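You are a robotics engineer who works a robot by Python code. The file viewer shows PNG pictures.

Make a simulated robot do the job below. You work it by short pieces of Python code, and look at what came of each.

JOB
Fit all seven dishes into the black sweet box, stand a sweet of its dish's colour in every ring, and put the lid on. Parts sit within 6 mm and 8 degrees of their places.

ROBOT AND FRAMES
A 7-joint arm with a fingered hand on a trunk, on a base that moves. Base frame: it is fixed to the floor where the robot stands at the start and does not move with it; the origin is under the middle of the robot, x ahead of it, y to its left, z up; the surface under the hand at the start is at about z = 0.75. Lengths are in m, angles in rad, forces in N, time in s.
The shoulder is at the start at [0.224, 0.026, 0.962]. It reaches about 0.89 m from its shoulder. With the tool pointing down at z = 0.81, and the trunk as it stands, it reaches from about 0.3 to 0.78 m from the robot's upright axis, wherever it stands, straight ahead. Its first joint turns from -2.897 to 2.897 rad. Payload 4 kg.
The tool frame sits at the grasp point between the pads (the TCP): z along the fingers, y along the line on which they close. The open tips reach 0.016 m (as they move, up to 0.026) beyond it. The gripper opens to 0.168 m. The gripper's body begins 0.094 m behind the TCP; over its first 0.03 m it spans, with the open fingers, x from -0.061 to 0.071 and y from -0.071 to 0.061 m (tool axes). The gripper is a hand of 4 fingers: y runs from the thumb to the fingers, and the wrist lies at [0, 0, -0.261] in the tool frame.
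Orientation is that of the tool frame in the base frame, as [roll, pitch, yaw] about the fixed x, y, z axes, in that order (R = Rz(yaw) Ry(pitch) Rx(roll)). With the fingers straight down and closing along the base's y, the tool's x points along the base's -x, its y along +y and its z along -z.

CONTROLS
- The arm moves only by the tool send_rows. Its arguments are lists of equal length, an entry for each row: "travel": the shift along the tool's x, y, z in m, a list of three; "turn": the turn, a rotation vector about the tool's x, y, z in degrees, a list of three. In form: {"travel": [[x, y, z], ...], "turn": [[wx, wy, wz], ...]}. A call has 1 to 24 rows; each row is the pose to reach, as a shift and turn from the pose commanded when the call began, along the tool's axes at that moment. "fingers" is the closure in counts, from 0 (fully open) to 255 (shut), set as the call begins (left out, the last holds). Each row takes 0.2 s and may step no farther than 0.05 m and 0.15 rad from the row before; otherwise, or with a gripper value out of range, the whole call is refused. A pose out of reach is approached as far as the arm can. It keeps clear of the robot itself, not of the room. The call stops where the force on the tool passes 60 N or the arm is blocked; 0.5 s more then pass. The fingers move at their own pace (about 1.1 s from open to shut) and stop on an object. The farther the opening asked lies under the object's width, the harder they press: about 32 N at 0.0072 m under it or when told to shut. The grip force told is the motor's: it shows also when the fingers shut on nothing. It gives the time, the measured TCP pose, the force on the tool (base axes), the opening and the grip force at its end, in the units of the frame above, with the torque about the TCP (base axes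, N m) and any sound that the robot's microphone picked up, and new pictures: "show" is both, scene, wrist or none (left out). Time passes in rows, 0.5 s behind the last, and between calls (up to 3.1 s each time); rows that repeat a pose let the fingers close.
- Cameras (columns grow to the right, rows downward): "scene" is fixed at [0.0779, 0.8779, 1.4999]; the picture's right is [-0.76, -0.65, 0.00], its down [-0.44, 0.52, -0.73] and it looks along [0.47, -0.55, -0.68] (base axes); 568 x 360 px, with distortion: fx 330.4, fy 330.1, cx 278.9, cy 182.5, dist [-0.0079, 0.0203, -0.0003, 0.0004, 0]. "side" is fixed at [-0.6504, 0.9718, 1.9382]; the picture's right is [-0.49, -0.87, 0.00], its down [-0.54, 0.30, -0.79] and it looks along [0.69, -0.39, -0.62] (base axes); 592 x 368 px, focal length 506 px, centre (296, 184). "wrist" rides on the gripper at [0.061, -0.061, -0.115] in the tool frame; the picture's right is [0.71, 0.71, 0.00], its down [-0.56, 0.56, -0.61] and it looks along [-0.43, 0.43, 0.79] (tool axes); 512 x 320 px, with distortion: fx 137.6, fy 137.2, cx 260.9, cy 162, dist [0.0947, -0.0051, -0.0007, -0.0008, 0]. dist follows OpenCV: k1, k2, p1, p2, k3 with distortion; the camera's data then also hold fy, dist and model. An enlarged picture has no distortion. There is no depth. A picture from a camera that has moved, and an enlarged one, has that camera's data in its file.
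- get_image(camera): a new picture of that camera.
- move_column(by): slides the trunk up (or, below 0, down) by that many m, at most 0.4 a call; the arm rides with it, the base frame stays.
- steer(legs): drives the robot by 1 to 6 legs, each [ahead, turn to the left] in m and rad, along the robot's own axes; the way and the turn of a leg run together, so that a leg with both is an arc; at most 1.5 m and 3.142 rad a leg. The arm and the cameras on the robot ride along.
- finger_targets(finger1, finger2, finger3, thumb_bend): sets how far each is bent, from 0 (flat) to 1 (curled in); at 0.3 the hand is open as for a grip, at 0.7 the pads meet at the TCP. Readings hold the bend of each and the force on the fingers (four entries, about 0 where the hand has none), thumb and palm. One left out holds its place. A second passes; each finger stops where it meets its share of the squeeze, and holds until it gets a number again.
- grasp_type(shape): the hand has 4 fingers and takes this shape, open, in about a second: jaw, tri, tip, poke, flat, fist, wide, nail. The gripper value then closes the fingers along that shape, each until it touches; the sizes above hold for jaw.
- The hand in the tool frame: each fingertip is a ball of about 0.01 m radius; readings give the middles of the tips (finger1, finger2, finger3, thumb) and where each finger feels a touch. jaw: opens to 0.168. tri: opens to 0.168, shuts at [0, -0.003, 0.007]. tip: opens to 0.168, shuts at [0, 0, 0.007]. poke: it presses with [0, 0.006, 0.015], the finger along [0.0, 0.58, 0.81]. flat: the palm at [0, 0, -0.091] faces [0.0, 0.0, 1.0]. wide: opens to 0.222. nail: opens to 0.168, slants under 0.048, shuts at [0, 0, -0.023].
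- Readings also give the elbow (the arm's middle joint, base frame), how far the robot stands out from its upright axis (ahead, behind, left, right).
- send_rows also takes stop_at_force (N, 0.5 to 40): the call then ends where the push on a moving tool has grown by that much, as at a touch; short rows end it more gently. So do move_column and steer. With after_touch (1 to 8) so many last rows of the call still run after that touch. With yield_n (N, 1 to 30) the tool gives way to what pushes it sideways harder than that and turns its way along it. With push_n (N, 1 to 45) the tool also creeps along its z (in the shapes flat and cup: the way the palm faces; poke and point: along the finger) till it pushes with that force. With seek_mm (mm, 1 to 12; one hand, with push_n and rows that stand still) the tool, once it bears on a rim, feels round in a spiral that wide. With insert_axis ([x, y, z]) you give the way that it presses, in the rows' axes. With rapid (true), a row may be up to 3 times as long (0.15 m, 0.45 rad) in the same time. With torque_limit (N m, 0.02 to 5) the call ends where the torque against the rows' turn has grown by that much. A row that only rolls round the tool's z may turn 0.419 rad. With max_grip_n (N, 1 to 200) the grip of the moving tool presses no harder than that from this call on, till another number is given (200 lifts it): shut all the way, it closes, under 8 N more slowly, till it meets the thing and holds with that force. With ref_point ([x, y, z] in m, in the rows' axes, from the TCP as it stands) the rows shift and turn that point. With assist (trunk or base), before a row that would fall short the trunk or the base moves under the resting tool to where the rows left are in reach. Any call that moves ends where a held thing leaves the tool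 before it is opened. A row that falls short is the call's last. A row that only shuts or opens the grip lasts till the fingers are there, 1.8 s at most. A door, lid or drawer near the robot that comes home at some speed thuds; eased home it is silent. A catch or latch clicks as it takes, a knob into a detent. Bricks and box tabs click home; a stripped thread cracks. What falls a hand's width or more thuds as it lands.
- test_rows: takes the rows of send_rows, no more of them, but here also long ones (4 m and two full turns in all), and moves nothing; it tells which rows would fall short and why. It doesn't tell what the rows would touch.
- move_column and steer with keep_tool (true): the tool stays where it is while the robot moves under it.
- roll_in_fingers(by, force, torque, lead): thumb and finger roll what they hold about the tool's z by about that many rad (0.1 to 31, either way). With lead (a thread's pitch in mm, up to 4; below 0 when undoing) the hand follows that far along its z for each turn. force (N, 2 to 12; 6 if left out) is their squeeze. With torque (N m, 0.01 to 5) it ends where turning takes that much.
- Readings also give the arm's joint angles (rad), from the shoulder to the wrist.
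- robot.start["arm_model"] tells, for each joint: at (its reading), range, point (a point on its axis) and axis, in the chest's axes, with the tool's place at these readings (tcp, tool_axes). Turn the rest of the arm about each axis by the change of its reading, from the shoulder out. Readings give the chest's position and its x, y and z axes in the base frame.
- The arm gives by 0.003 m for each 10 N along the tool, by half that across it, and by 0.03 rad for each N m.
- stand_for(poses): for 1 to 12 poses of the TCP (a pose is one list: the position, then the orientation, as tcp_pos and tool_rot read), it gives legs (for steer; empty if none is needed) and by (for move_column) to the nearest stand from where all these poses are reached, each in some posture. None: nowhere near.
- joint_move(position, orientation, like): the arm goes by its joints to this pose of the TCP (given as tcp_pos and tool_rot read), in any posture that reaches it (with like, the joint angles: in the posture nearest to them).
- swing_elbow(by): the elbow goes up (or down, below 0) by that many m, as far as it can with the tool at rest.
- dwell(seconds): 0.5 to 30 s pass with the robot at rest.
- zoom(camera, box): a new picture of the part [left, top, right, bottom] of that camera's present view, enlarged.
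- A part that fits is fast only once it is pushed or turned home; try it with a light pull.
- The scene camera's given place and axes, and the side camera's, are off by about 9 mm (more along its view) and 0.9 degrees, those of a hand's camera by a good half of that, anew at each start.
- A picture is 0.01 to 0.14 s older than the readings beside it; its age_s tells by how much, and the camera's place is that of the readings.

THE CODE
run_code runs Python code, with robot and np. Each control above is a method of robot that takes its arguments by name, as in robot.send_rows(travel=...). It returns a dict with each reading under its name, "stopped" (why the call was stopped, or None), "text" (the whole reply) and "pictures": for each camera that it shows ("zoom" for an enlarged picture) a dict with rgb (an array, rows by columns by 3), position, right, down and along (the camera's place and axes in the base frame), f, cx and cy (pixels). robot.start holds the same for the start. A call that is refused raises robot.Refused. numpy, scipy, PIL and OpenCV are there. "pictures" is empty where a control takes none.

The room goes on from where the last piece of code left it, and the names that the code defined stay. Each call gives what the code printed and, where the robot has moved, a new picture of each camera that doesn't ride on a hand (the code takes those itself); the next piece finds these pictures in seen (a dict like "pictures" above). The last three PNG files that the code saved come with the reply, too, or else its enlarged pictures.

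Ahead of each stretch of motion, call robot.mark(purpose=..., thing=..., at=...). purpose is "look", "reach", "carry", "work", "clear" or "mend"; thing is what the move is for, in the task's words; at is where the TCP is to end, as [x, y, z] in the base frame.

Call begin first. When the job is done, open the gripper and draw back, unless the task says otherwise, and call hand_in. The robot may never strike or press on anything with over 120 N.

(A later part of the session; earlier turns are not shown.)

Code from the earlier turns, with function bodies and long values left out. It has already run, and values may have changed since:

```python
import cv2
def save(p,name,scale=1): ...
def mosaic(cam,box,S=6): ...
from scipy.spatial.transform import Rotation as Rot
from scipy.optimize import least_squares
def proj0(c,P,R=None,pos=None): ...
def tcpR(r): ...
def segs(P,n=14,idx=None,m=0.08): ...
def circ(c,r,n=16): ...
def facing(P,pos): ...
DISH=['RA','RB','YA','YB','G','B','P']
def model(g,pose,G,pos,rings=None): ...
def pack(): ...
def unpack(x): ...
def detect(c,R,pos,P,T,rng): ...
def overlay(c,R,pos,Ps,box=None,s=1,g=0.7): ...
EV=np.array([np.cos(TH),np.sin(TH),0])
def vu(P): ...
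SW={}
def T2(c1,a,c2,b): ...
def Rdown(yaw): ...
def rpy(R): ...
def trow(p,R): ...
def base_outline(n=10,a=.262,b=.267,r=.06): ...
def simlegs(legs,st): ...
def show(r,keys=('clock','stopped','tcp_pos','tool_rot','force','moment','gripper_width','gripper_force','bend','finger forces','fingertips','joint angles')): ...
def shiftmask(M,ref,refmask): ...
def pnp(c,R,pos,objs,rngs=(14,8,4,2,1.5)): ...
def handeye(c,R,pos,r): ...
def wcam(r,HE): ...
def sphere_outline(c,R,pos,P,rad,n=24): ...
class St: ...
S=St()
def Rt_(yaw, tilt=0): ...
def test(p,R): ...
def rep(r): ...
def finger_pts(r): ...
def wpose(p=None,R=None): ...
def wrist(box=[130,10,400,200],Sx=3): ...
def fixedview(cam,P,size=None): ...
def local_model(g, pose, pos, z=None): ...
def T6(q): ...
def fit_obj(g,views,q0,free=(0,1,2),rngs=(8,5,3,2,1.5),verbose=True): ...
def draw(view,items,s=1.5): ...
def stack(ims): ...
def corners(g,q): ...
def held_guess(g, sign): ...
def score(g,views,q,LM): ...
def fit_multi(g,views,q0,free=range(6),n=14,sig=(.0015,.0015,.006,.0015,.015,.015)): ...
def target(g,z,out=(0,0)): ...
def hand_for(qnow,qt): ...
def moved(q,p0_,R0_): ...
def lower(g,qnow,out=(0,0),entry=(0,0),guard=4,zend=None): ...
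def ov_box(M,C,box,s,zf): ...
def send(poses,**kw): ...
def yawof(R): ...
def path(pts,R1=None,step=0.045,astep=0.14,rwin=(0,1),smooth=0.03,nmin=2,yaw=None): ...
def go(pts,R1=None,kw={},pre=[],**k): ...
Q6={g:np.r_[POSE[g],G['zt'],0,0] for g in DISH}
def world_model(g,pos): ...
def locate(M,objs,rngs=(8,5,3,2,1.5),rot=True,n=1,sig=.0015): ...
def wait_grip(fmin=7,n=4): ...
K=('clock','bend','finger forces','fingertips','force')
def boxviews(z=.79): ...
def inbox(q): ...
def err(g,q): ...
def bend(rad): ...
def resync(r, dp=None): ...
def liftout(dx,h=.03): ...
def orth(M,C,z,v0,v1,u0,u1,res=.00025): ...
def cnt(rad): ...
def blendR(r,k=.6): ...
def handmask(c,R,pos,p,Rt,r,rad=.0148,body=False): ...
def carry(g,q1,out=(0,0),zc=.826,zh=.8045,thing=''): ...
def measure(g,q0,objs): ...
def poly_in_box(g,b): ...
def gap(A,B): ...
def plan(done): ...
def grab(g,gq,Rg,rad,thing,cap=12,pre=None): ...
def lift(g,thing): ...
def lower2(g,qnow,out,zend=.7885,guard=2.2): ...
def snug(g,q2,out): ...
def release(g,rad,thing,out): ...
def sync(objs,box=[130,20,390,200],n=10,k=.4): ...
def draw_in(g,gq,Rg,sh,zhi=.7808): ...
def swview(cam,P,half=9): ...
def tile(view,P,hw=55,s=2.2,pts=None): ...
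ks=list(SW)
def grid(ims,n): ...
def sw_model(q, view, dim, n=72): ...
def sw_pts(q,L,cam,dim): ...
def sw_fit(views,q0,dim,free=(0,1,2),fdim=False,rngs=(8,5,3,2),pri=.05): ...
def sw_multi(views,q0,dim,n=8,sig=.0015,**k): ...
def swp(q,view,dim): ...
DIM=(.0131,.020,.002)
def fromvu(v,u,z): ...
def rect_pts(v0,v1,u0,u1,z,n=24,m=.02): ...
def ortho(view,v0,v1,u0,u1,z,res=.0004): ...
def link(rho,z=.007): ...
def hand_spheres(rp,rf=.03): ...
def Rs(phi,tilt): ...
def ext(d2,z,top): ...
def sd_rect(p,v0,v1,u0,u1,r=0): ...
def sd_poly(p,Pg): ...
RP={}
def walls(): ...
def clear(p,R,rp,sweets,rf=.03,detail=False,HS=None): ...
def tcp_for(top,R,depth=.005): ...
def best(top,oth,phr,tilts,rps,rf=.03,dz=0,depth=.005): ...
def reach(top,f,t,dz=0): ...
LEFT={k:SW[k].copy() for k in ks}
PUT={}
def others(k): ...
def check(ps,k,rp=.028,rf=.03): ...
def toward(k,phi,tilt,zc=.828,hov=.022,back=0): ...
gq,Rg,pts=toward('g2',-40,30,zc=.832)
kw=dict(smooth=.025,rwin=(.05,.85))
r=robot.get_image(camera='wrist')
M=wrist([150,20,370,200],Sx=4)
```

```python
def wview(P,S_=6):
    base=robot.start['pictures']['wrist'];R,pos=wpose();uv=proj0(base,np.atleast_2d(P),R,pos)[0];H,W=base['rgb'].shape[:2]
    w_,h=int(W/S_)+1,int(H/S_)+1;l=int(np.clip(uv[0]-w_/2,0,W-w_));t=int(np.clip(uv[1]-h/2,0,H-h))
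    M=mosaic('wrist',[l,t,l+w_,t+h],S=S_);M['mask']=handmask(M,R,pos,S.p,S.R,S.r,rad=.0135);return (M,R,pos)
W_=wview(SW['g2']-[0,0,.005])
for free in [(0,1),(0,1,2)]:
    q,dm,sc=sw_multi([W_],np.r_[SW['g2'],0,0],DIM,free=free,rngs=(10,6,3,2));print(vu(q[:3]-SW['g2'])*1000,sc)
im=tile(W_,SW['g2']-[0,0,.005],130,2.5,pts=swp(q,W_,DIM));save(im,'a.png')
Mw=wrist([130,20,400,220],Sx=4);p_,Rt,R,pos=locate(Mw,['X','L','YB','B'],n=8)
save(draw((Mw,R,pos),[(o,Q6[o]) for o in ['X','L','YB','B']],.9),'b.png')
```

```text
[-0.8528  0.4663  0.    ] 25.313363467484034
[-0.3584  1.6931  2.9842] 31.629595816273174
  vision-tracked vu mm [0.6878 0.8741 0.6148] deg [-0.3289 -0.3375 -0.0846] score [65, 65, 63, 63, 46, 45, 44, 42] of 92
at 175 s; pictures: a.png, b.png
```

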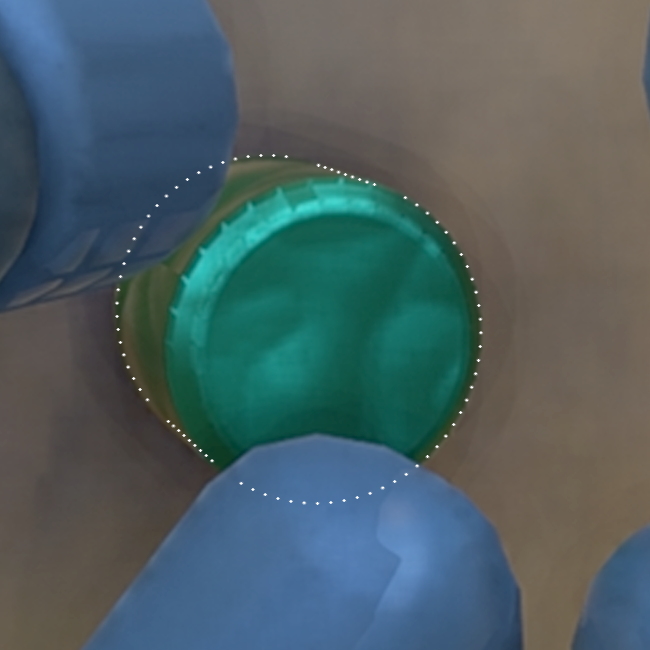

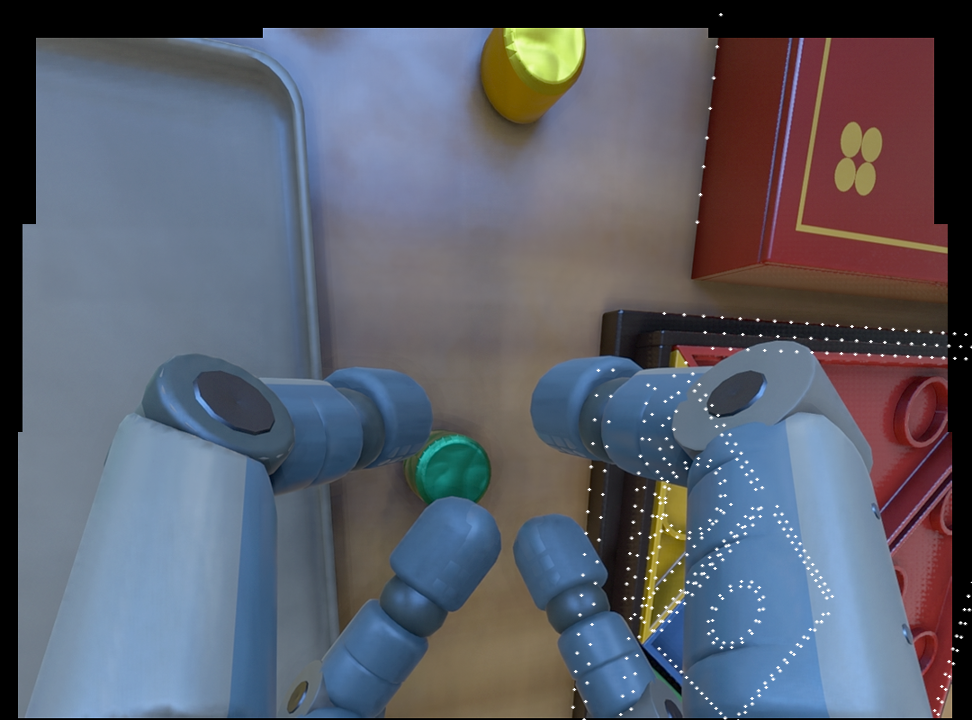

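```python
S.p=S.p+fromvu(.0008,.0001,.0003)
def descend(gq,Rg):
    h=S.p[2]-gq[2];d=S.p-gq;d[2]=0
    ps=[(gq+[0,0,h*a]+d*b,Rg) for a,b in ((.8,.4),(.52,.1),(.26,0),(.08,0),(0,0))]
    return send(ps)
r=descend(gq,Rg);show(r,K)
r=robot.finger_targets(finger2=bend(.016),thumb_bend=bend(.016));S.r=r;rep(r)
W_=wview(SW['g2']-[0,0,.005]);save(tile(W_,SW['g2']-[0,0,.005],150,2.2,pts=swp(np.r_[SW['g2'],0,0],W_,DIM)),'a.png')
V=[swview(c,SW['g2']) for c in ('scene','side')];save(np.hstack([tile(v,SW['g2'],130,2) for v in V]),'b.png')
```

```text
clock=176.3; bend=[0.58, 0.6, 0.84, 0.6]; finger forces=[0.0, 0.0, 0.1, 0.1, 0.1, 0.0]; fingertips=[[0.0338, -0.0005, 0.007], [-0.0002, 0.031, 0.007], [0.0076, 0.0008, -0.0238], [0.0007, -0.0311, 0.0072]]; force=[0.1, -0.2, 0.2]
   >> joints allow a turn about the tool's z of: [1.222, -4.887]
clock=177.6; stopped=None; tcp_pos=[0.6141, 0.197, 0.7751]; tool_rot=[3.139, -0.531, 0.07]; force=[-0.1, -0.1, -0.1]; moment=[-0.01, -0.01, -0.05]; gripper_width=0.0271; gripper_force=0.1; bend=[0.58, 0.62, 0.92, 0.64]; finger forces=[0.0, 0.0, 0.0, 0.1, 0.0, 0.1]; fingertips=[[0.0338, -0.0005, 0.007], [0.0, 0.0248, 0.0069], [0.016, -0.0005, -0.0374], [-0.0004, -0.024, 0.0067]]; joint angles=[-0.904, 1.344, 0.353, 2.405, 0.131, -0.133, 1.813]
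   >> mean force: [-0.05, -0.11, -0.01]
  reading-tracked mm [ 0.0665 -1.3546 -0.2622] deg [-0.0982 -0.432  -0.134 ] trunk [-0.502, 0.088]
at 178 s; pictures: scene, side, a.png, b.png
```

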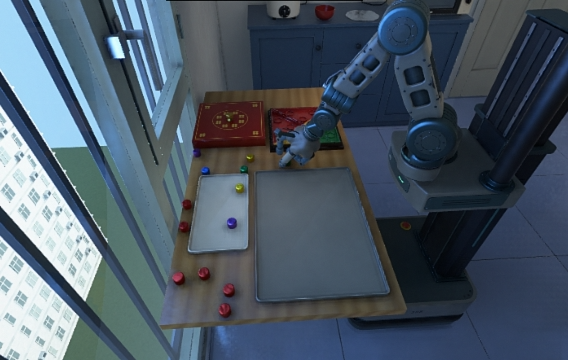

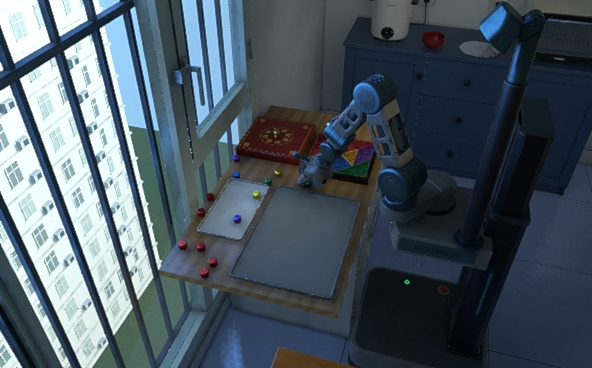

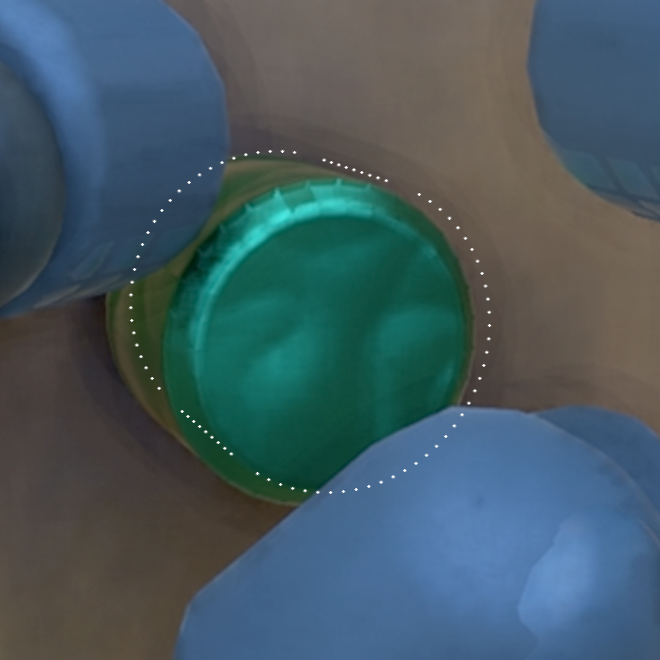

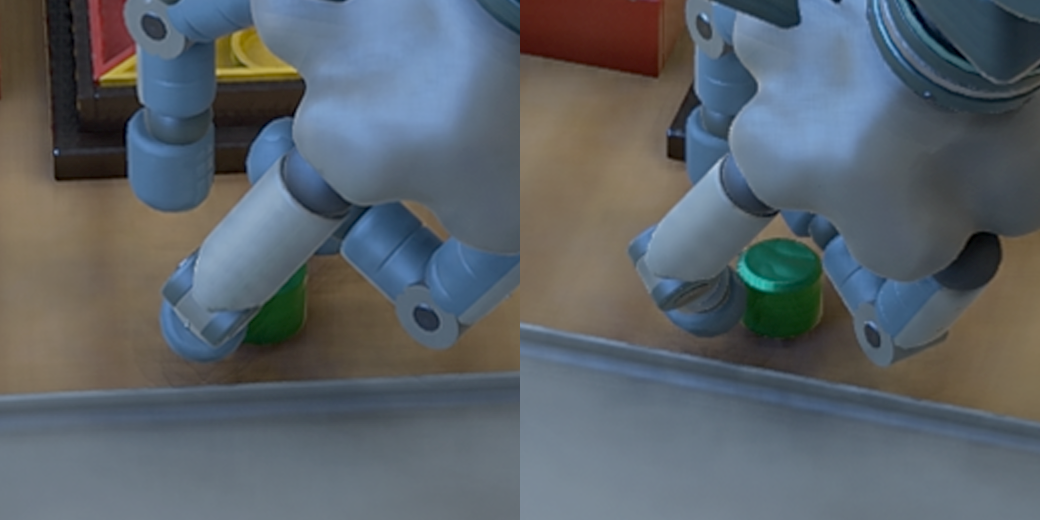

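```python
r=send([(S.p,S.R)]*3,max_grip_n=8);rep(r)
W_=wview(SW['g2']-[0,0,.005]);V=[swview(c,SW['g2']) for c in ('scene','side')]
for v in V: v[0]['mask']=handmask(v[0],v[1],v[2],S.p,S.R,S.r,rad=.0135,body=True)
qw,dm,sc=sw_multi([W_],np.r_[SW['g2'],0,0],DIM,free=(0,1),rngs=(10,6,3,2));print(vu(qw[:3]-SW['g2'])*1000,sc)
qf,dm,sc=sw_multi(V,np.r_[SW['g2'],0,0],DIM,free=(0,1),rngs=(5,3,2));print(vu(qf[:3]-SW['g2'])*1000,sc)
save(stack([tile(W_,SW['g2']-[0,0,.005],150,2,pts=swp(qw,W_,DIM)),np.hstack([tile(v,SW['g2'],100,2.2,pts=swp(qf,v,DIM)) for v in V])]),'a.png')
```

```text
clock=178.7; stopped=None; tcp_pos=[0.6132, 0.1963, 0.7761]; tool_rot=[3.139, -0.531, 0.07]; force=[-0.8, 0.5, 2.4]; moment=[0.02, -0.02, 0.0]; gripper_width=0.0237; gripper_force=3.8; bend=[0.58, 0.62, 0.98, 0.68]; finger forces=[0.1, 3.3, 0.1, 0.0, 4.0, 0.0]; fingertips=[[0.0338, -0.0005, 0.007], [-0.0002, 0.0258, 0.0081], [0.0221, -0.0005, -0.0504], [-0.0002, -0.0168, 0.0084]]; joint angles=[-0.904, 1.344, 0.351, 2.405, 0.131, -0.131, 1.813]
   >> mean force: [-0.22, 0.22, 0.37]
   >> touch: [-, [-0.0008, 0.0187, 0.0076], -, [0.0016, -0.0088, 0.0098]]
   >> joints allow a turn about the tool's z of: [1.222, -4.887]
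  reading-tracked mm [-0.8335 -2.0546  0.7378] deg [-0.0982 -0.432  -0.134 ] trunk [-0.502, 0.088]
[-3.0361 -2.1567  0.    ] 23.63724286525366
[-1.8155 -3.1674  0.    ] 44.55038619550642
at 179 s; pictures: scene, side, a.png
```

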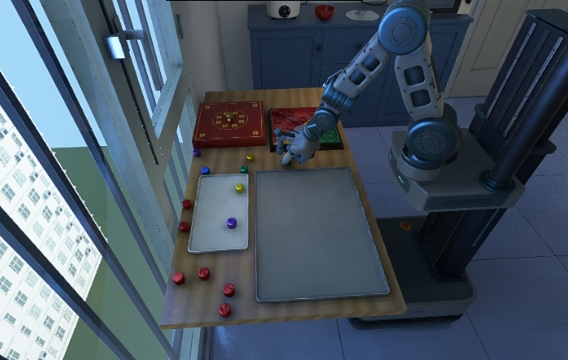

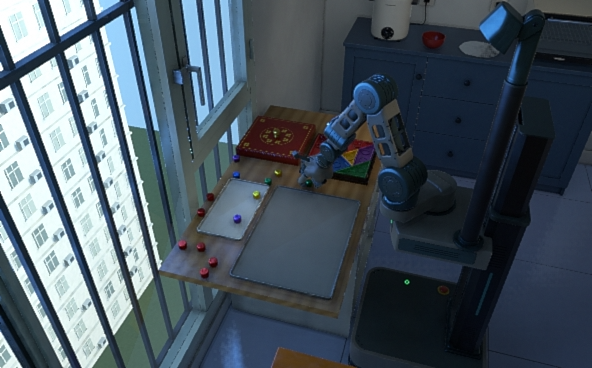

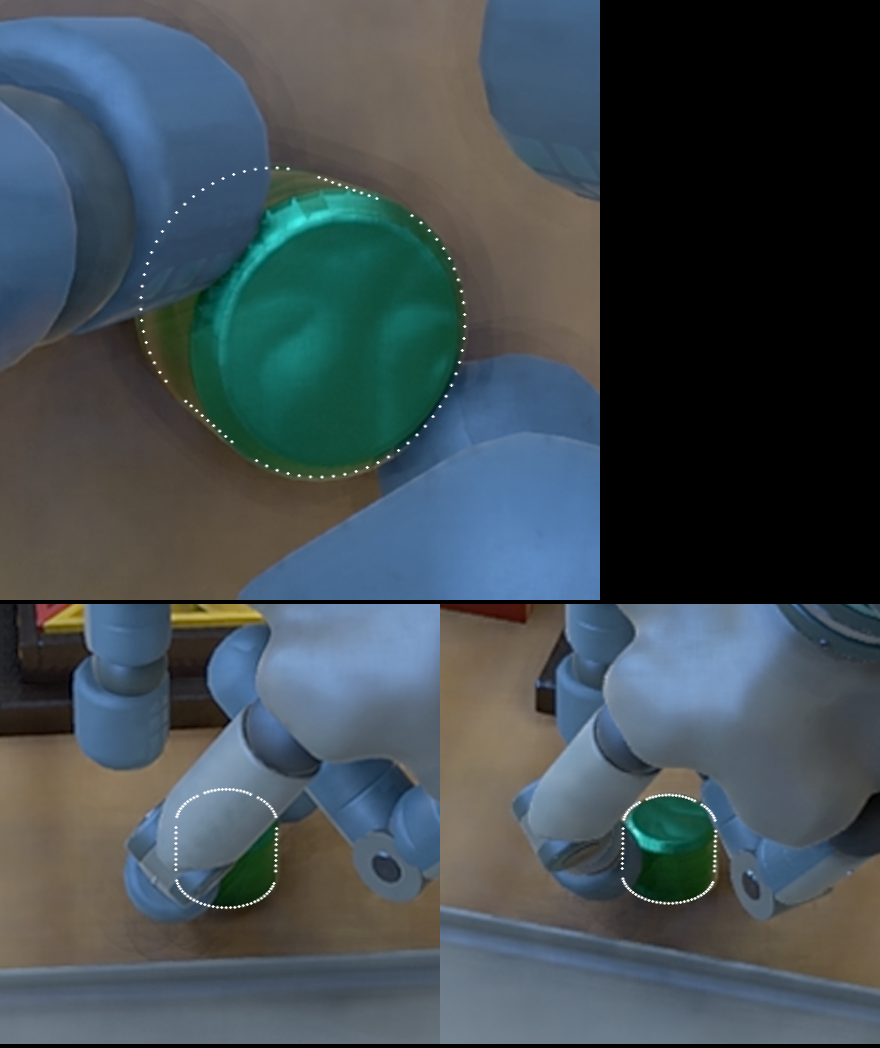

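```python
def sw2_pts(q,L,cam,dim):
    r_,h,c,rt=dim;k,a,t=L.T;Cc=np.c_[np.cos(a),np.sin(a),0*a];Tc=np.c_[-np.sin(a),np.cos(a),0*a]
    P=np.zeros((len(k),3))
    for kk,val in ((0,Cc*r_+[0,0,-h+.0003]),(1,Cc*r_+[0,0,-c]),(2,Cc*r_+np.c_[0*t,0*t,-c-t*(h-c)]),(3,Cc*rt)): P[k==kk]=val[k==kk]
    T=np.where((k==2)[:,None],[[0,0,1.]],Tc);Rq=Rot.from_rotvec([q[3],q[4],0]).as_matrix()
    return P@Rq.T+q[:3],T@Rq.T
def sw2_model(q,view,dim,n=60):
    r_=dim[0];a=np.linspace(0,2*np.pi,n,endpoint=False)
    Rq=Rot.from_rotvec([q[3],q[4],0]).as_matrix();cam=Rq.T@(view[2]-q[:3]);d=np.hypot(*cam[:2]);az=np.arctan2(cam[1],cam[0]);al=np.arccos(min(1,r_/d))
    da=(a-az+np.pi)%(2*np.pi)-np.pi;L=[]
    for i in range(n):
        if abs(da[i])<al-.15: L.append((0,a[i],0))
        L.append((1,a[i],0));L.append((3,a[i],0))
    for s in (-1,1):
        for t in np.linspace(.15,.85,6): L.append((2,az+s*al,t))
    return np.array(L),cam
q=qw.copy();dm=np.array([.0133,.020,.0022,.0111]);W_[0]['mask']=handmask(*W_,S.p,S.R,S.r,rad=.012)
x=np.zeros(6)
def Q_(x): return q+np.r_[x[:2]*.001,0,0,0],dm+x[2:]*.001
for rng in (4,3,2,2):
    L=sw2_model(Q_(x)[0],W_,dm);e,n,ok,st=detect(*W_,*sw2_pts(Q_(x)[0],*L,Q_(x)[1]),rng)
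    s=least_squares(lambda x:np.r_[(np.sum((proj0(W_[0],sw2_pts(Q_(x)[0],*L,Q_(x)[1])[0],W_[1],W_[2])-e)*n,1)*np.minimum(1,st/8))[ok],x*.3],x,loss='cauchy',f_scale=.7);x=s.x
print(vu(Q_(x)[0][:3]-SW['g2'])*1000,Q_(x)[1]*1000,ok.sum(),np.median(np.abs(s.fun)))
save(tile(W_,qw[:3]-[0,0,.005],110,3.5,pts=sw2_pts(Q_(x)[0],*L,Q_(x)[1])[0][ok]),'a.png')
```

```text
[-3.2261 -2.5144  0.    ] [13.4704 20.3725  3.5679 11.4144] 96 0.3274532562558986
at 179 s; pictures: a.png
```

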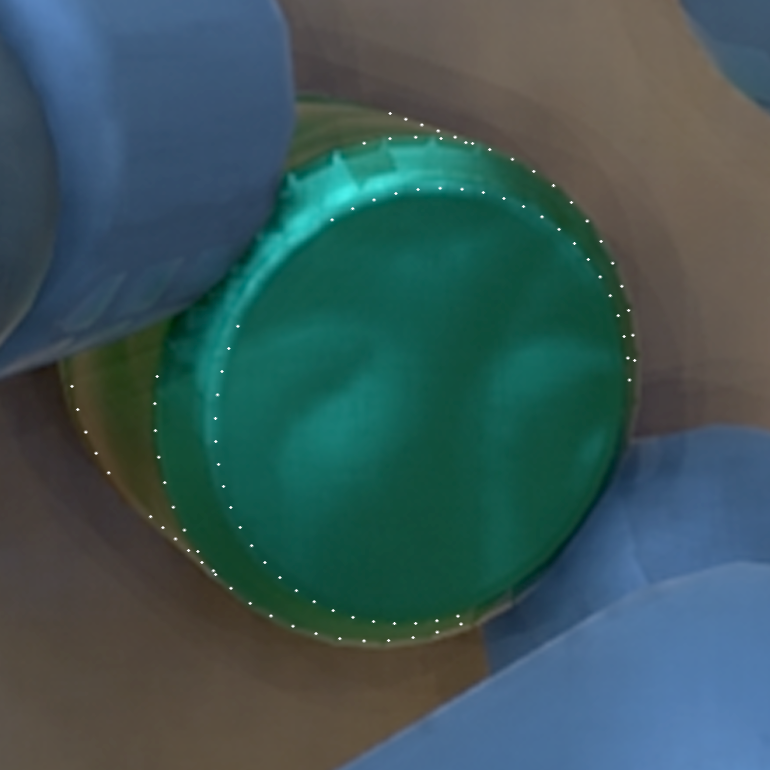

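```python
DIM2=(.01345,.0203,.0035,.0114);DIM=(.0132,.020,.0022)
def mdl(q,v):
    if v[0]['cam']=='wrist':
        L=sw2_model(q,v,DIM2);return lambda q:sw2_pts(q,*L,DIM2)
    L=sw_model(q,v,DIM);return lambda q:sw_pts(q,*L,DIM)
def sfit1(views,q0,free,rngs,pri,qp):
    q0=np.array(q0,float);free=list(free);sc=np.array([1,1,1,30,30.])[free]*.001;x=np.zeros(len(free))
    def Q(x): q=q0.copy();q[free]+=x*sc;return q
    for rng in rngs:
        F=[mdl(Q(x),v) for v in views];D=[detect(*v,*f(Q(x)),rng) for v,f in zip(views,F)]
        s=least_squares(lambda x:np.concatenate([(np.sum((proj0(v[0],f(Q(x))[0],v[1],v[2])-e)*n,1)*np.minimum(1,st/8))[ok] for v,f,(e,n,ok,st) in zip(views,F,D)]+[(Q(x)-qp)[free]/sc*np.array(pri)[free]]),x,loss='cauchy',f_scale=max(.6,rng/4));x=s.x
    q=Q(x);sco=[]
    for v,f in zip(views,F):
        P,T=f(q);e,n,ok,st=detect(*v,P,T,1.5);d=np.sum((proj0(v[0],P,v[1],v[2])-e)*n,1);sco.append(np.sum(ok*np.minimum(st/10,1)*np.exp(-d**2/(2*.7**2))))
    return q,sco
def sfit(views,q0,free=(0,1),n=14,sig=.002,rngs=(6,4,2),pri=(.05,.05,.5,.5,.5)):
    rs=np.random.RandomState(0);fm=np.zeros(5);fm[[i for i in free if i<3]]=1;fm[2]*=.4;q0=np.r_[q0,0,0][:5]
    b=[sfit1(views,q0+(i>0)*fm*rs.randn(5)*sig,free,rngs,pri,q0) for i in range(n)];b.sort(key=lambda t:-sum(t[1]))
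    q=b[0][0];print('  sweet vu',(vu(q[:3])*1000).round(1),'moved',(vu(q[:3]-q0[:3])*1000).round(1),'tilt',np.degrees(vu(q[3:5])).round(1),'score',np.round(b[0][1]),[round(sum(t[1])) for t in b[1:5]]);return q
def spts(q,v): return mdl(q,v)(q)[0]
def masksw(view,tops,grow=.0015):
    c,R,pos=view;a=np.linspace(0,2*np.pi,20,endpoint=False);Cc=np.c_[np.cos(a),np.sin(a),0*a]*(.0134+grow)
    for t in tops:
        P=np.vstack([Cc+t+[0,0,grow-.002],Cc+t-[0,0,.02]])
        if (((P-pos)@R)[:,2]>.02).all(): cv2.fillConvexPoly(c['mask'],cv2.convexHull(proj0(c,P,R,pos).clip(-9000,9000).astype(np.int32)),0)
def fviews(P,skip=None):
    V=[swview(c,P-[0,0,.01]) for c in ('scene','side')]
    for v in V: v[0]['mask']=handmask(v[0],v[1],v[2],S.p,S.R,S.r,rad=.0135,body=True)
    return V
def wv(P):
    W=wview(P-[0,0,.005]);W[0]['mask']=handmask(*W,S.p,S.R,S.r,rad=.012);return W
class H_: pass
def sw_now(): return S.p+S.R@H_.t
def hold_pose(top,R): return top-R@H_.t
qw=sfit([wv(qw[:3])],qw);H_.t=S.R.T@(qw[:3]-S.p);print(H_.t*1000)
S.p=S.p+(qf[:3]-qw[:3])
def bring(k,ring,phi,tilt,thing,dz=.008,zc=.834,back=0,rwin=(.08,.9)):
    Rp=Rs(phi,tilt);ph=hold_pose(RP[ring]+[0,0,dz],Rp);bk=-back*np.r_[EV[:2],0]
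    robot.mark(purpose='carry',thing=thing,at=(ph-[0,0,dz]).tolist())
    pts=[np.r_[S.p[:2],zc]+bk,np.r_[ph[:2],zc],ph];kw=dict(smooth=.028,rwin=rwin)
    LEFT.pop(k,None);ps=path(pts,Rp,**kw)
    if check(ps,k,.022,H_.rf)<-.002: print('not run');return
    r=go(pts,Rp,**kw);show(r,K+('stopped',));print('  reading-tracked mm',((np.array(r['tcp_pos'])-S.p)*1000).round(1),np.degrees(Rot.from_matrix(tcpR(r)@S.R.T).as_rotvec()).round(2))
def look(ring,objs=None,n=8,upd=True):
    objs=objs or DISH+['X']
    M=wrist([130,20,390,215],Sx=4);masksw((M,*wpose()),[sw_now()]+list(PUT.values()),.003)
    p,Rt,R,pos=locate(M,objs,n=n);S.p,S.R=p,Rt
    W=wv(sw_now());qw=sfit([W],sw_now(),free=(0,1,2),n=10,sig=.0012);H_.t=S.R.T@(qw[:3]-S.p)
    V=fviews(sw_now())
    for v in V: masksw(v,[t for t in PUT.values() if np.linalg.norm(t-v[2])<np.linalg.norm(qw[:3]-v[2])])
    qf=sfit(V,qw,free=(0,1),n=4,sig=.001,rngs=(3,2))
    print('  off ring: wrist',(vu(qw[:3]-RP[ring])*1000).round(1),'fixed',(vu(qf[:3]-RP[ring])*1000).round(1))
    a=np.linspace(0,2*np.pi,48,endpoint=False);rg=np.vstack([np.c_[np.cos(a),np.sin(a),0*a]*r_+np.r_[RP[ring][:2],.7738] for r_ in (.0146,.01716)])
    save(np.hstack([tile(W,qw[:3]-[0,0,.01],150,1.6,pts=np.vstack([spts(qw,W),rg]))]+[tile(v,qw[:3]-[0,0,.01],80,3,pts=spts(qf,v)) for v in V[:1]]+[tile(V[1],qw[:3]-[0,0,.01],60,4,pts=spts(qf,V[1]))]),'a.png')
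    return qw,qf,(M,R,pos)
H_.rf=.034;print(DISH)
bring('g2','G0',-12,30,'green sweet')
qw,qf,W4=look('G0')
save(draw(W4,[(o,Q6[o]) for o in DISH+['X']],.9),'b.png')
```

```text
sweet vu [ 578.6 -289.3  774.3] moved [-0.2 -0.3  0. ] tilt [0. 0.] score [66.] [66, 66, 66, 35]
[1.7487 3.9659 2.2361]
['RA', 'RB', 'YA', 'YB', 'G', 'B', 'P']
  least clearance 7.9 mm ('walls', np.int64(1)) row 9 of 10
clock=181.1; bend=[0.58, 0.61, 1.0, 0.68]; finger forces=[0.0, 3.5, 0.1, 0.0, 3.4, 0.0]; fingertips=[[0.0338, -0.0005, 0.007], [0.0005, 0.0269, 0.01], [0.0228, 0.0002, -0.0518], [-0.0001, -0.0151, 0.0066]]; force=[0.1, -0.4, 0.0]; stopped=None
   >> touch: [-, [-0.0017, 0.0199, 0.009], -, [-0.0002, -0.0069, 0.0078]]
   >> joints allow a turn about the tool's z of: [2.793, -3.316]
  reading-tracked mm [-2.7 -2.1 -0.8] [ 0.2  -0.65  0.03]
  vision-tracked vu mm [-0.5335 -0.2413  0.6218] deg [-0.1481 -0.6354  0.0746] score [242, 241, 240, 240, 240, 162, 78, 76] of 413
  sweet vu [ 407.1 -420.4  799.1] moved [-0.5 -1.3  1.7] tilt [0. 0.] score [42.] [39, 32, 30, 29]
  sweet vu [ 407.4 -421.5  799.1] moved [ 0.3 -1.1  0. ] tilt [0. 0.] score [7. 5.] [11, 10, 10]
  off ring: wrist [-1.  -1.5 10.4] fixed [-0.7 -2.6 10.4]
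at 181 s; pictures: scene, side, a.png, b.png
```

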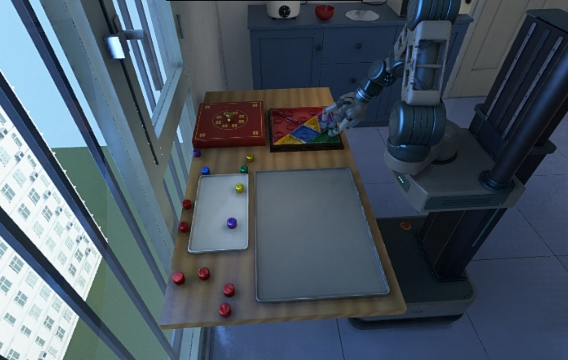

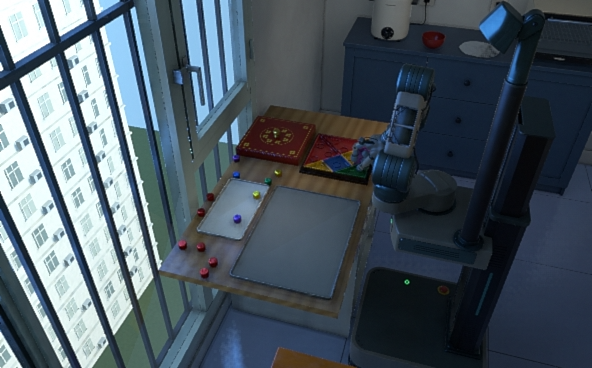

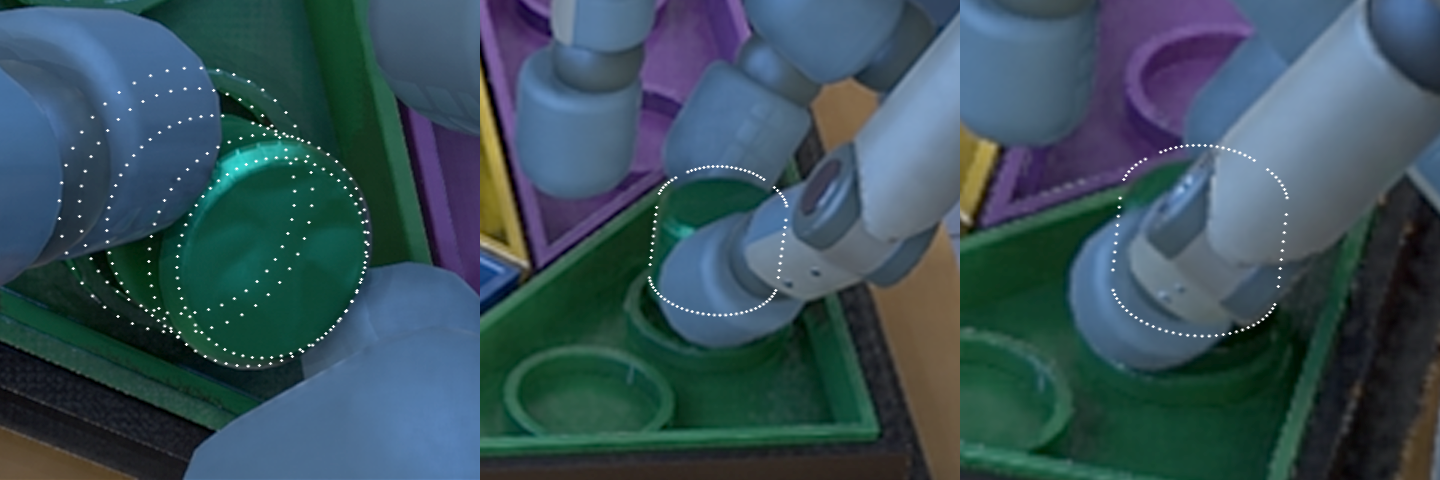

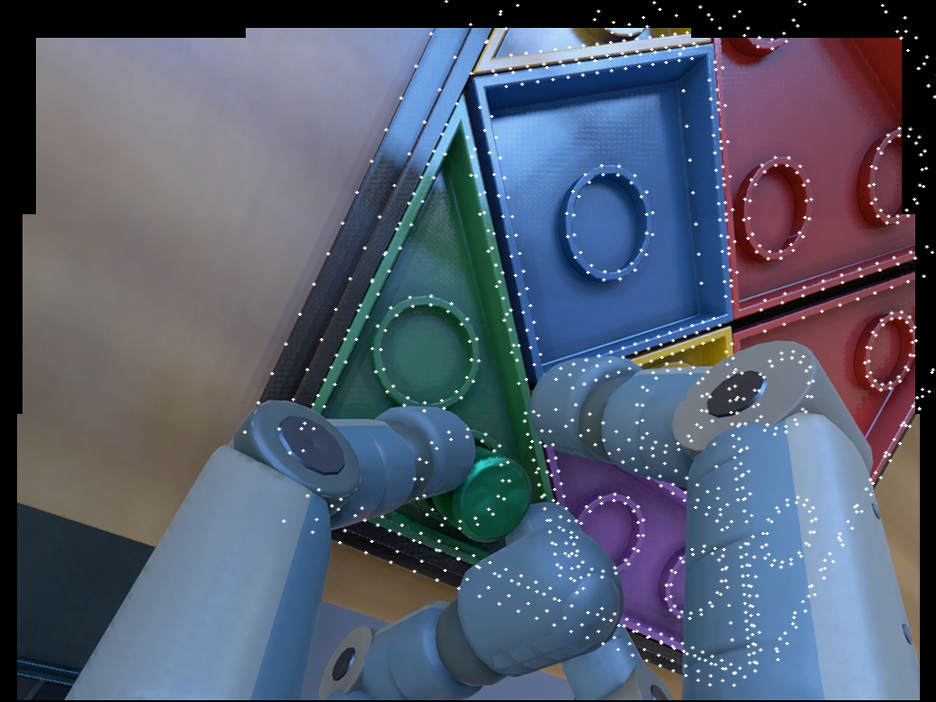

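```python
W=wv(sw_now());V=fviews(sw_now())
q0=np.r_[qw[:2],.7973,0,0]
qa=sfit([W],q0,free=(0,1,3,4),n=14,sig=.001,pri=(.05,.05,1,.3,.3))
qb=sfit([W]+V,q0,free=(0,1,2,3,4),n=14,sig=.001,pri=(.05,.05,1,.3,.3))
c=qw[:3]-[0,0,.008]
save(stack([np.hstack([tile(W,c,120,2.6),tile(W,c,120,2.6,pts=spts(qb,W))]),np.hstack([tile(V[0],c,52,6,pts=spts(qb,V[0])),tile(V[1],c,52,6,pts=spts(qb,V[1]))])]),'a.png')
```

```text
sweet vu [ 406.8 -422.1  797.3] moved [-0.3 -1.7  0. ] tilt [0.6 0.5] score [55.] [55, 54, 54, 54]
  sweet vu [ 406.9 -421.3  799.7] moved [-0.2 -0.8  2.4] tilt [ 2.6 -0.8] score [61.  3.  4.] [67, 67, 66, 65]
at 181 s; pictures: a.png
```

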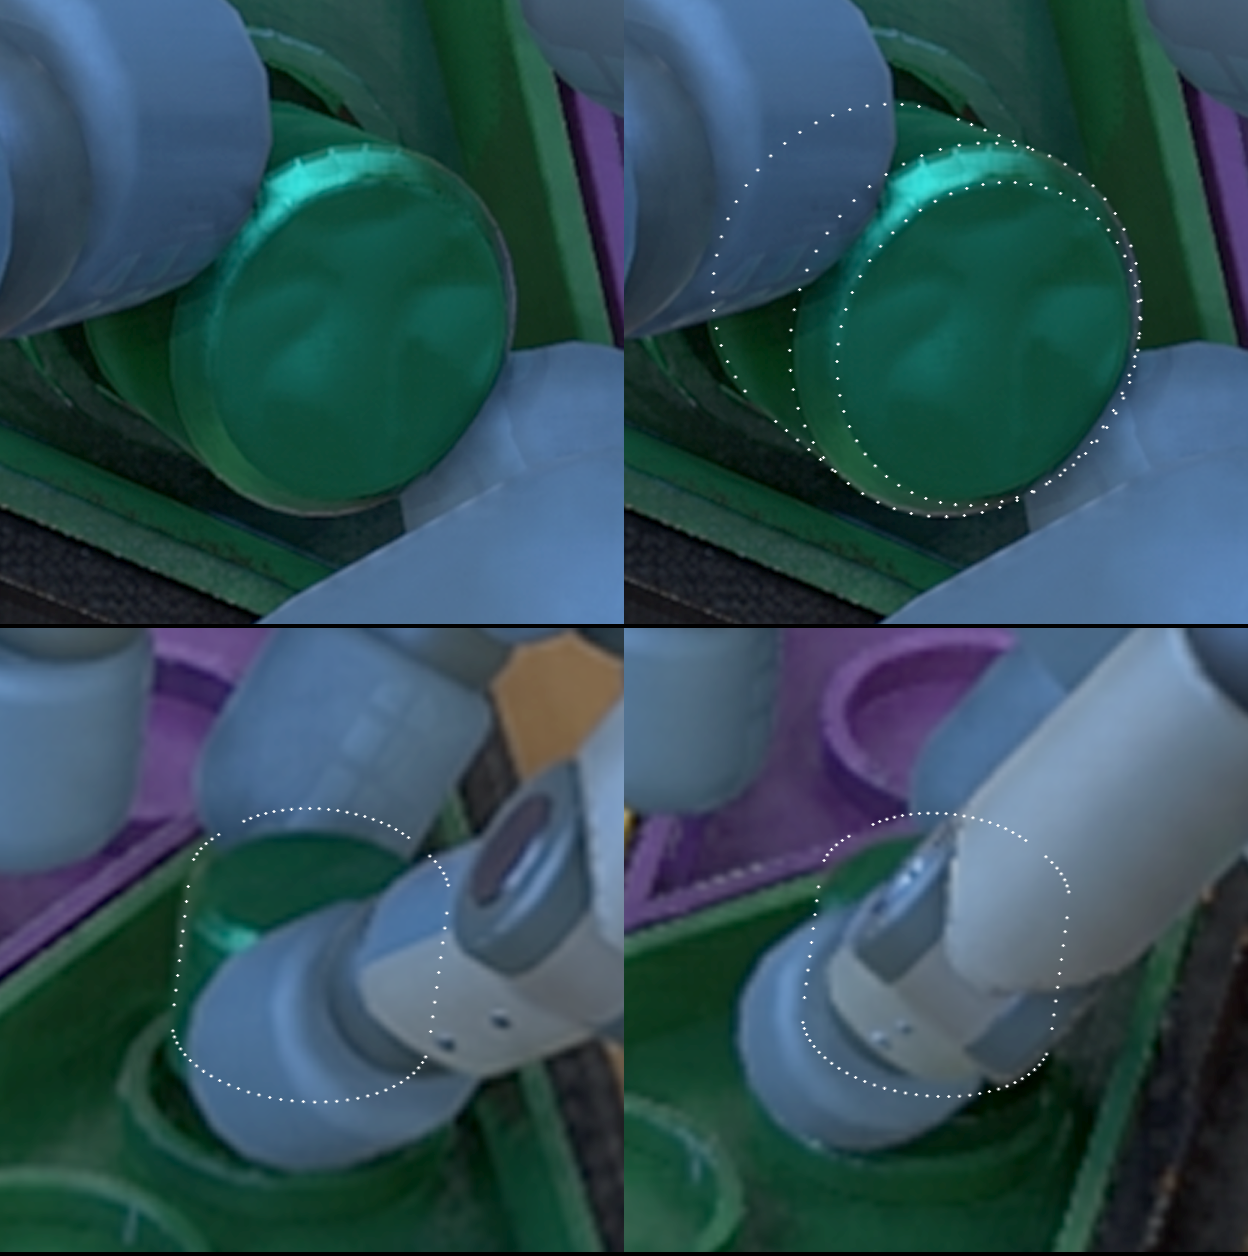

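```python
H_.t=S.R.T@(qa[:3]-S.p)
def look(ring,objs=None,n=6,pic=True):
    objs=objs or DISH+['X']
    M=wrist([130,20,390,215],Sx=4);masksw((M,*wpose()),[sw_now()]+list(PUT.values()),.003)
    p,Rt,R,pos=locate(M,objs,n=n);S.p,S.R=p,Rt
    W=wv(sw_now());q=sfit([W],sw_now(),free=(0,1,3,4),n=12,sig=.0015,pri=(.05,.05,1,.8,.8))
    bot=q[:3]+Rot.from_rotvec([q[3],q[4],0]).apply([0,0,-.02]);top=np.r_[.3*q[:2]+.7*bot[:2],q[2]];H_.t=S.R.T@(top-S.p)
    off=top-RP[ring];print('  off ring',(vu(off)*1000).round(1))
    a=np.linspace(0,2*np.pi,48,endpoint=False);rg=np.vstack([np.c_[np.cos(a),np.sin(a),0*a]*r_+np.r_[RP[ring][:2],.7738] for r_ in (.0146,.01716)])
    V=fviews(top);c=top-[0,0,.01]
    save(np.hstack([tile(W,c,150,1.6,pts=np.vstack([spts(q,W),rg])),tile(W,c,150,1.6),tile(V[0],c,80,3,pts=spts(q,V[0]))]),'a.png')
    return off
def setdown(ring,dzs,Rp=None,**kw):
    Rp=S.R if Rp is None else Rp
    r=send([(hold_pose(RP[ring]+[0,0,dz],Rp),Rp) for dz in dzs],**kw);show(r,K+('stopped','tcp_pos'));return r
r=setdown('G0',(.0075,.0065))
off=look('G0')
```

```text
clock=181.8; bend=[0.58, 0.61, 1.0, 0.68]; finger forces=[0.0, 3.5, 0.0, 0.0, 3.5, 0.0]; fingertips=[[0.0338, -0.0005, 0.007], [0.0005, 0.0269, 0.01], [0.0228, 0.0002, -0.0518], [-0.0001, -0.0151, 0.0066]]; force=[0.7, 0.2, -0.4]; stopped=None; tcp_pos=[0.5778, -0.0161, 0.7957]
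   >> touch: [-, [-0.0009, 0.0198, 0.0093], -, [0.0, -0.0064, 0.0085]]
   >> joints allow a turn about the tool's z of: [2.793, -3.316]
  vision-tracked vu mm [ 0.078  -0.9277 -0.666 ] deg [ 0.059   0.0392 -0.0995] score [233, 233, 233, 233, 134, 99] of 399
  sweet vu [ 408.3 -420.2  794.5] moved [ 0.1 -0.4  0. ] tilt [1.6 1. ] score [54.] [54, 49, 48, 48]
  off ring [-0.1 -0.9  5.8]
at 182 s; pictures: scene, side, a.png
```

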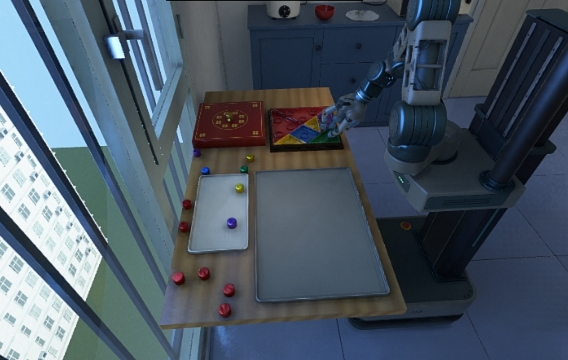

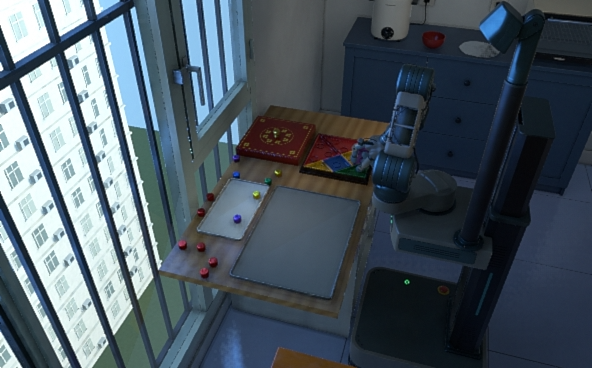

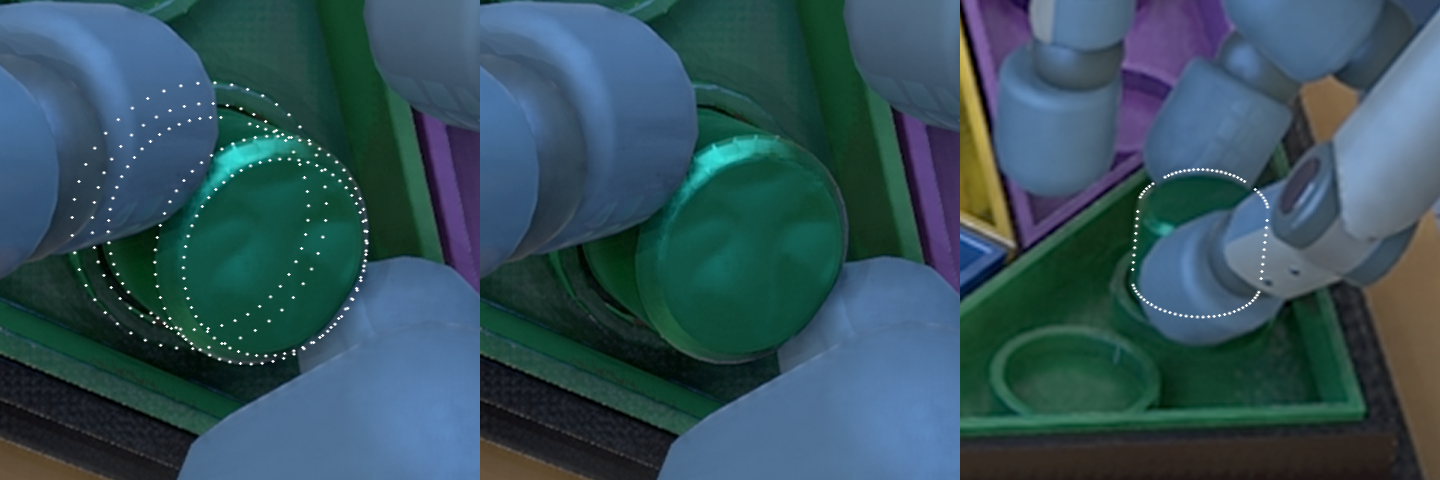

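```python
z0=S.r['tcp_pos'][2];pz=S.p[2]
r=setdown('G0',(.0056,.004,.0025,.0012),stop_at_force=2.5)
if r['stopped']: S.p[2]=max(S.p[2],pz+r['tcp_pos'][2]-z0)
off=look('G0')
```

```text
clock=183.1; bend=[0.58, 0.61, 1.0, 0.68]; finger forces=[0.0, 3.4, 0.1, 0.0, 3.8, 0.1]; fingertips=[[0.0338, -0.0005, 0.007], [-0.0002, 0.0287, 0.0102], [0.0228, 0.0002, -0.0518], [0.0002, -0.0133, 0.0069]]; force=[0.2, 0.0, 2.2]; stopped=None; tcp_pos=[0.5768, -0.0146, 0.7906]
   >> touch: [-, [-0.001, 0.0199, 0.0096], -, [0.001, -0.0074, 0.0071]]
   >> joints allow a turn about the tool's z of: [2.793, -3.316]
  vision-tracked vu mm [0.5551 0.7737 0.126 ] deg [-0.0413 -0.0161 -0.0134] score [219, 219, 219, 218, 136, 111] of 381
  sweet vu [ 408.  -419.1  790. ] moved [-0.7 -0.9  0. ] tilt [-4.3  1.2] score [51.] [47, 47, 42, 35]
  off ring [-0.4 -1.2  1.3]
at 183 s; pictures: scene, side, a.png
```

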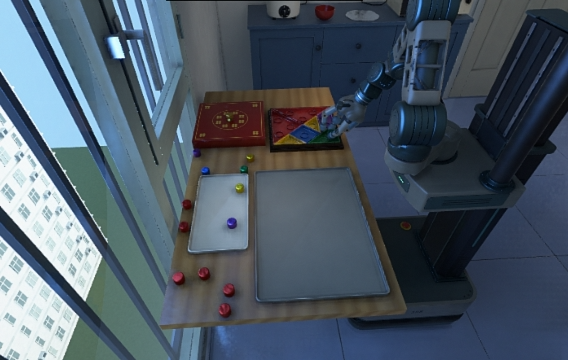

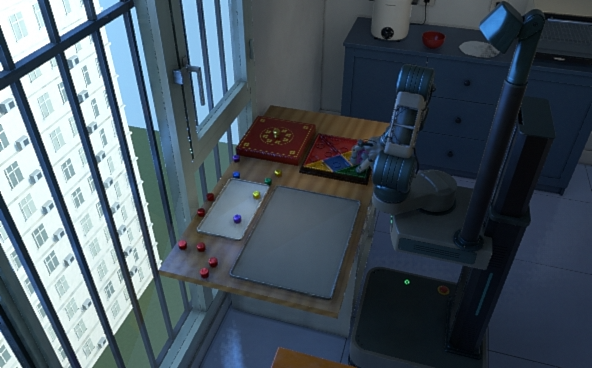

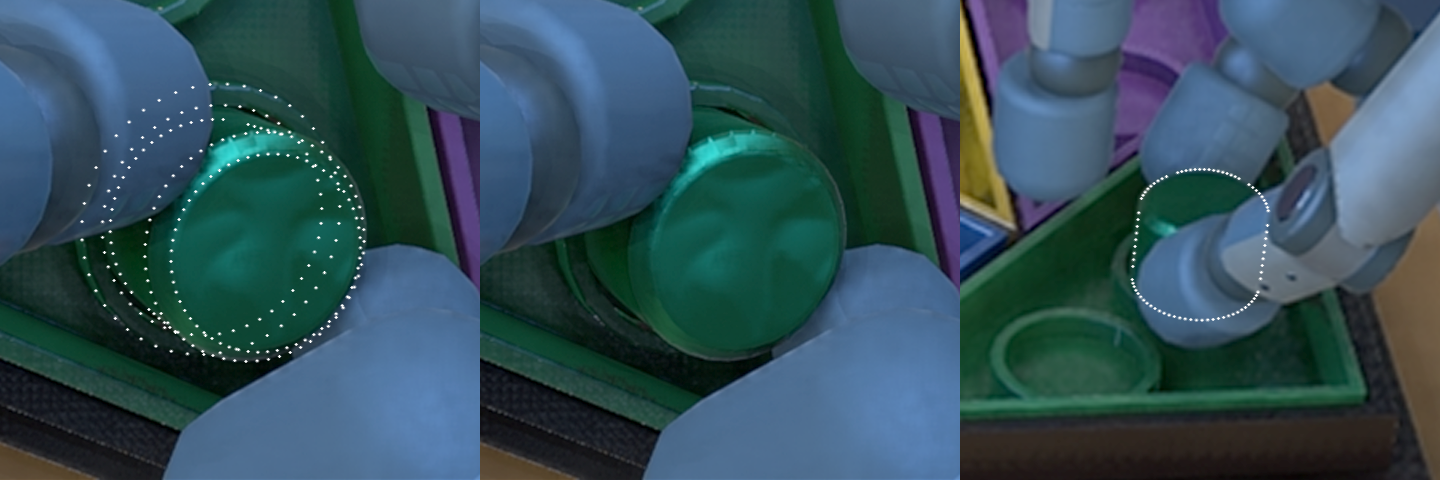

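```python
top=sw_now();W=wv(top);V=fviews(top);c=top-[0,0,.01]
qz=sfit([W],top,free=(0,1,2,3,4),n=20,sig=.0012,pri=(.05,.05,.3,.2,.2))
q=sfit([W],top,free=(0,1,3,4),n=20,sig=.0012,pri=(.05,.05,.3,.2,.2))
def tl(v,c,hw,s,pts=None,g=.55):
    im=tile(v,c,hw,s,pts);return (255*(im/255.)**(g/.7)).astype(np.uint8)
save(stack([np.hstack([tl(W,c,120,2.6),tl(W,c,120,2.6,pts=spts(q,W))]),np.hstack([tl(V[0],c,52,6),tl(V[1],c,52,6)])]),'a.png')
```

```text
sweet vu [ 408.3 -417.9  793.7] moved [0.6 2.2 3.7] tilt [ 1.  -0.5] score [62.] [62, 62, 62, 59]
  sweet vu [ 408.  -419.1  790. ] moved [0.3 1.1 0. ] tilt [-5.1  1.4] score [52.] [52, 52, 52, 51]
at 183 s; pictures: a.png
```

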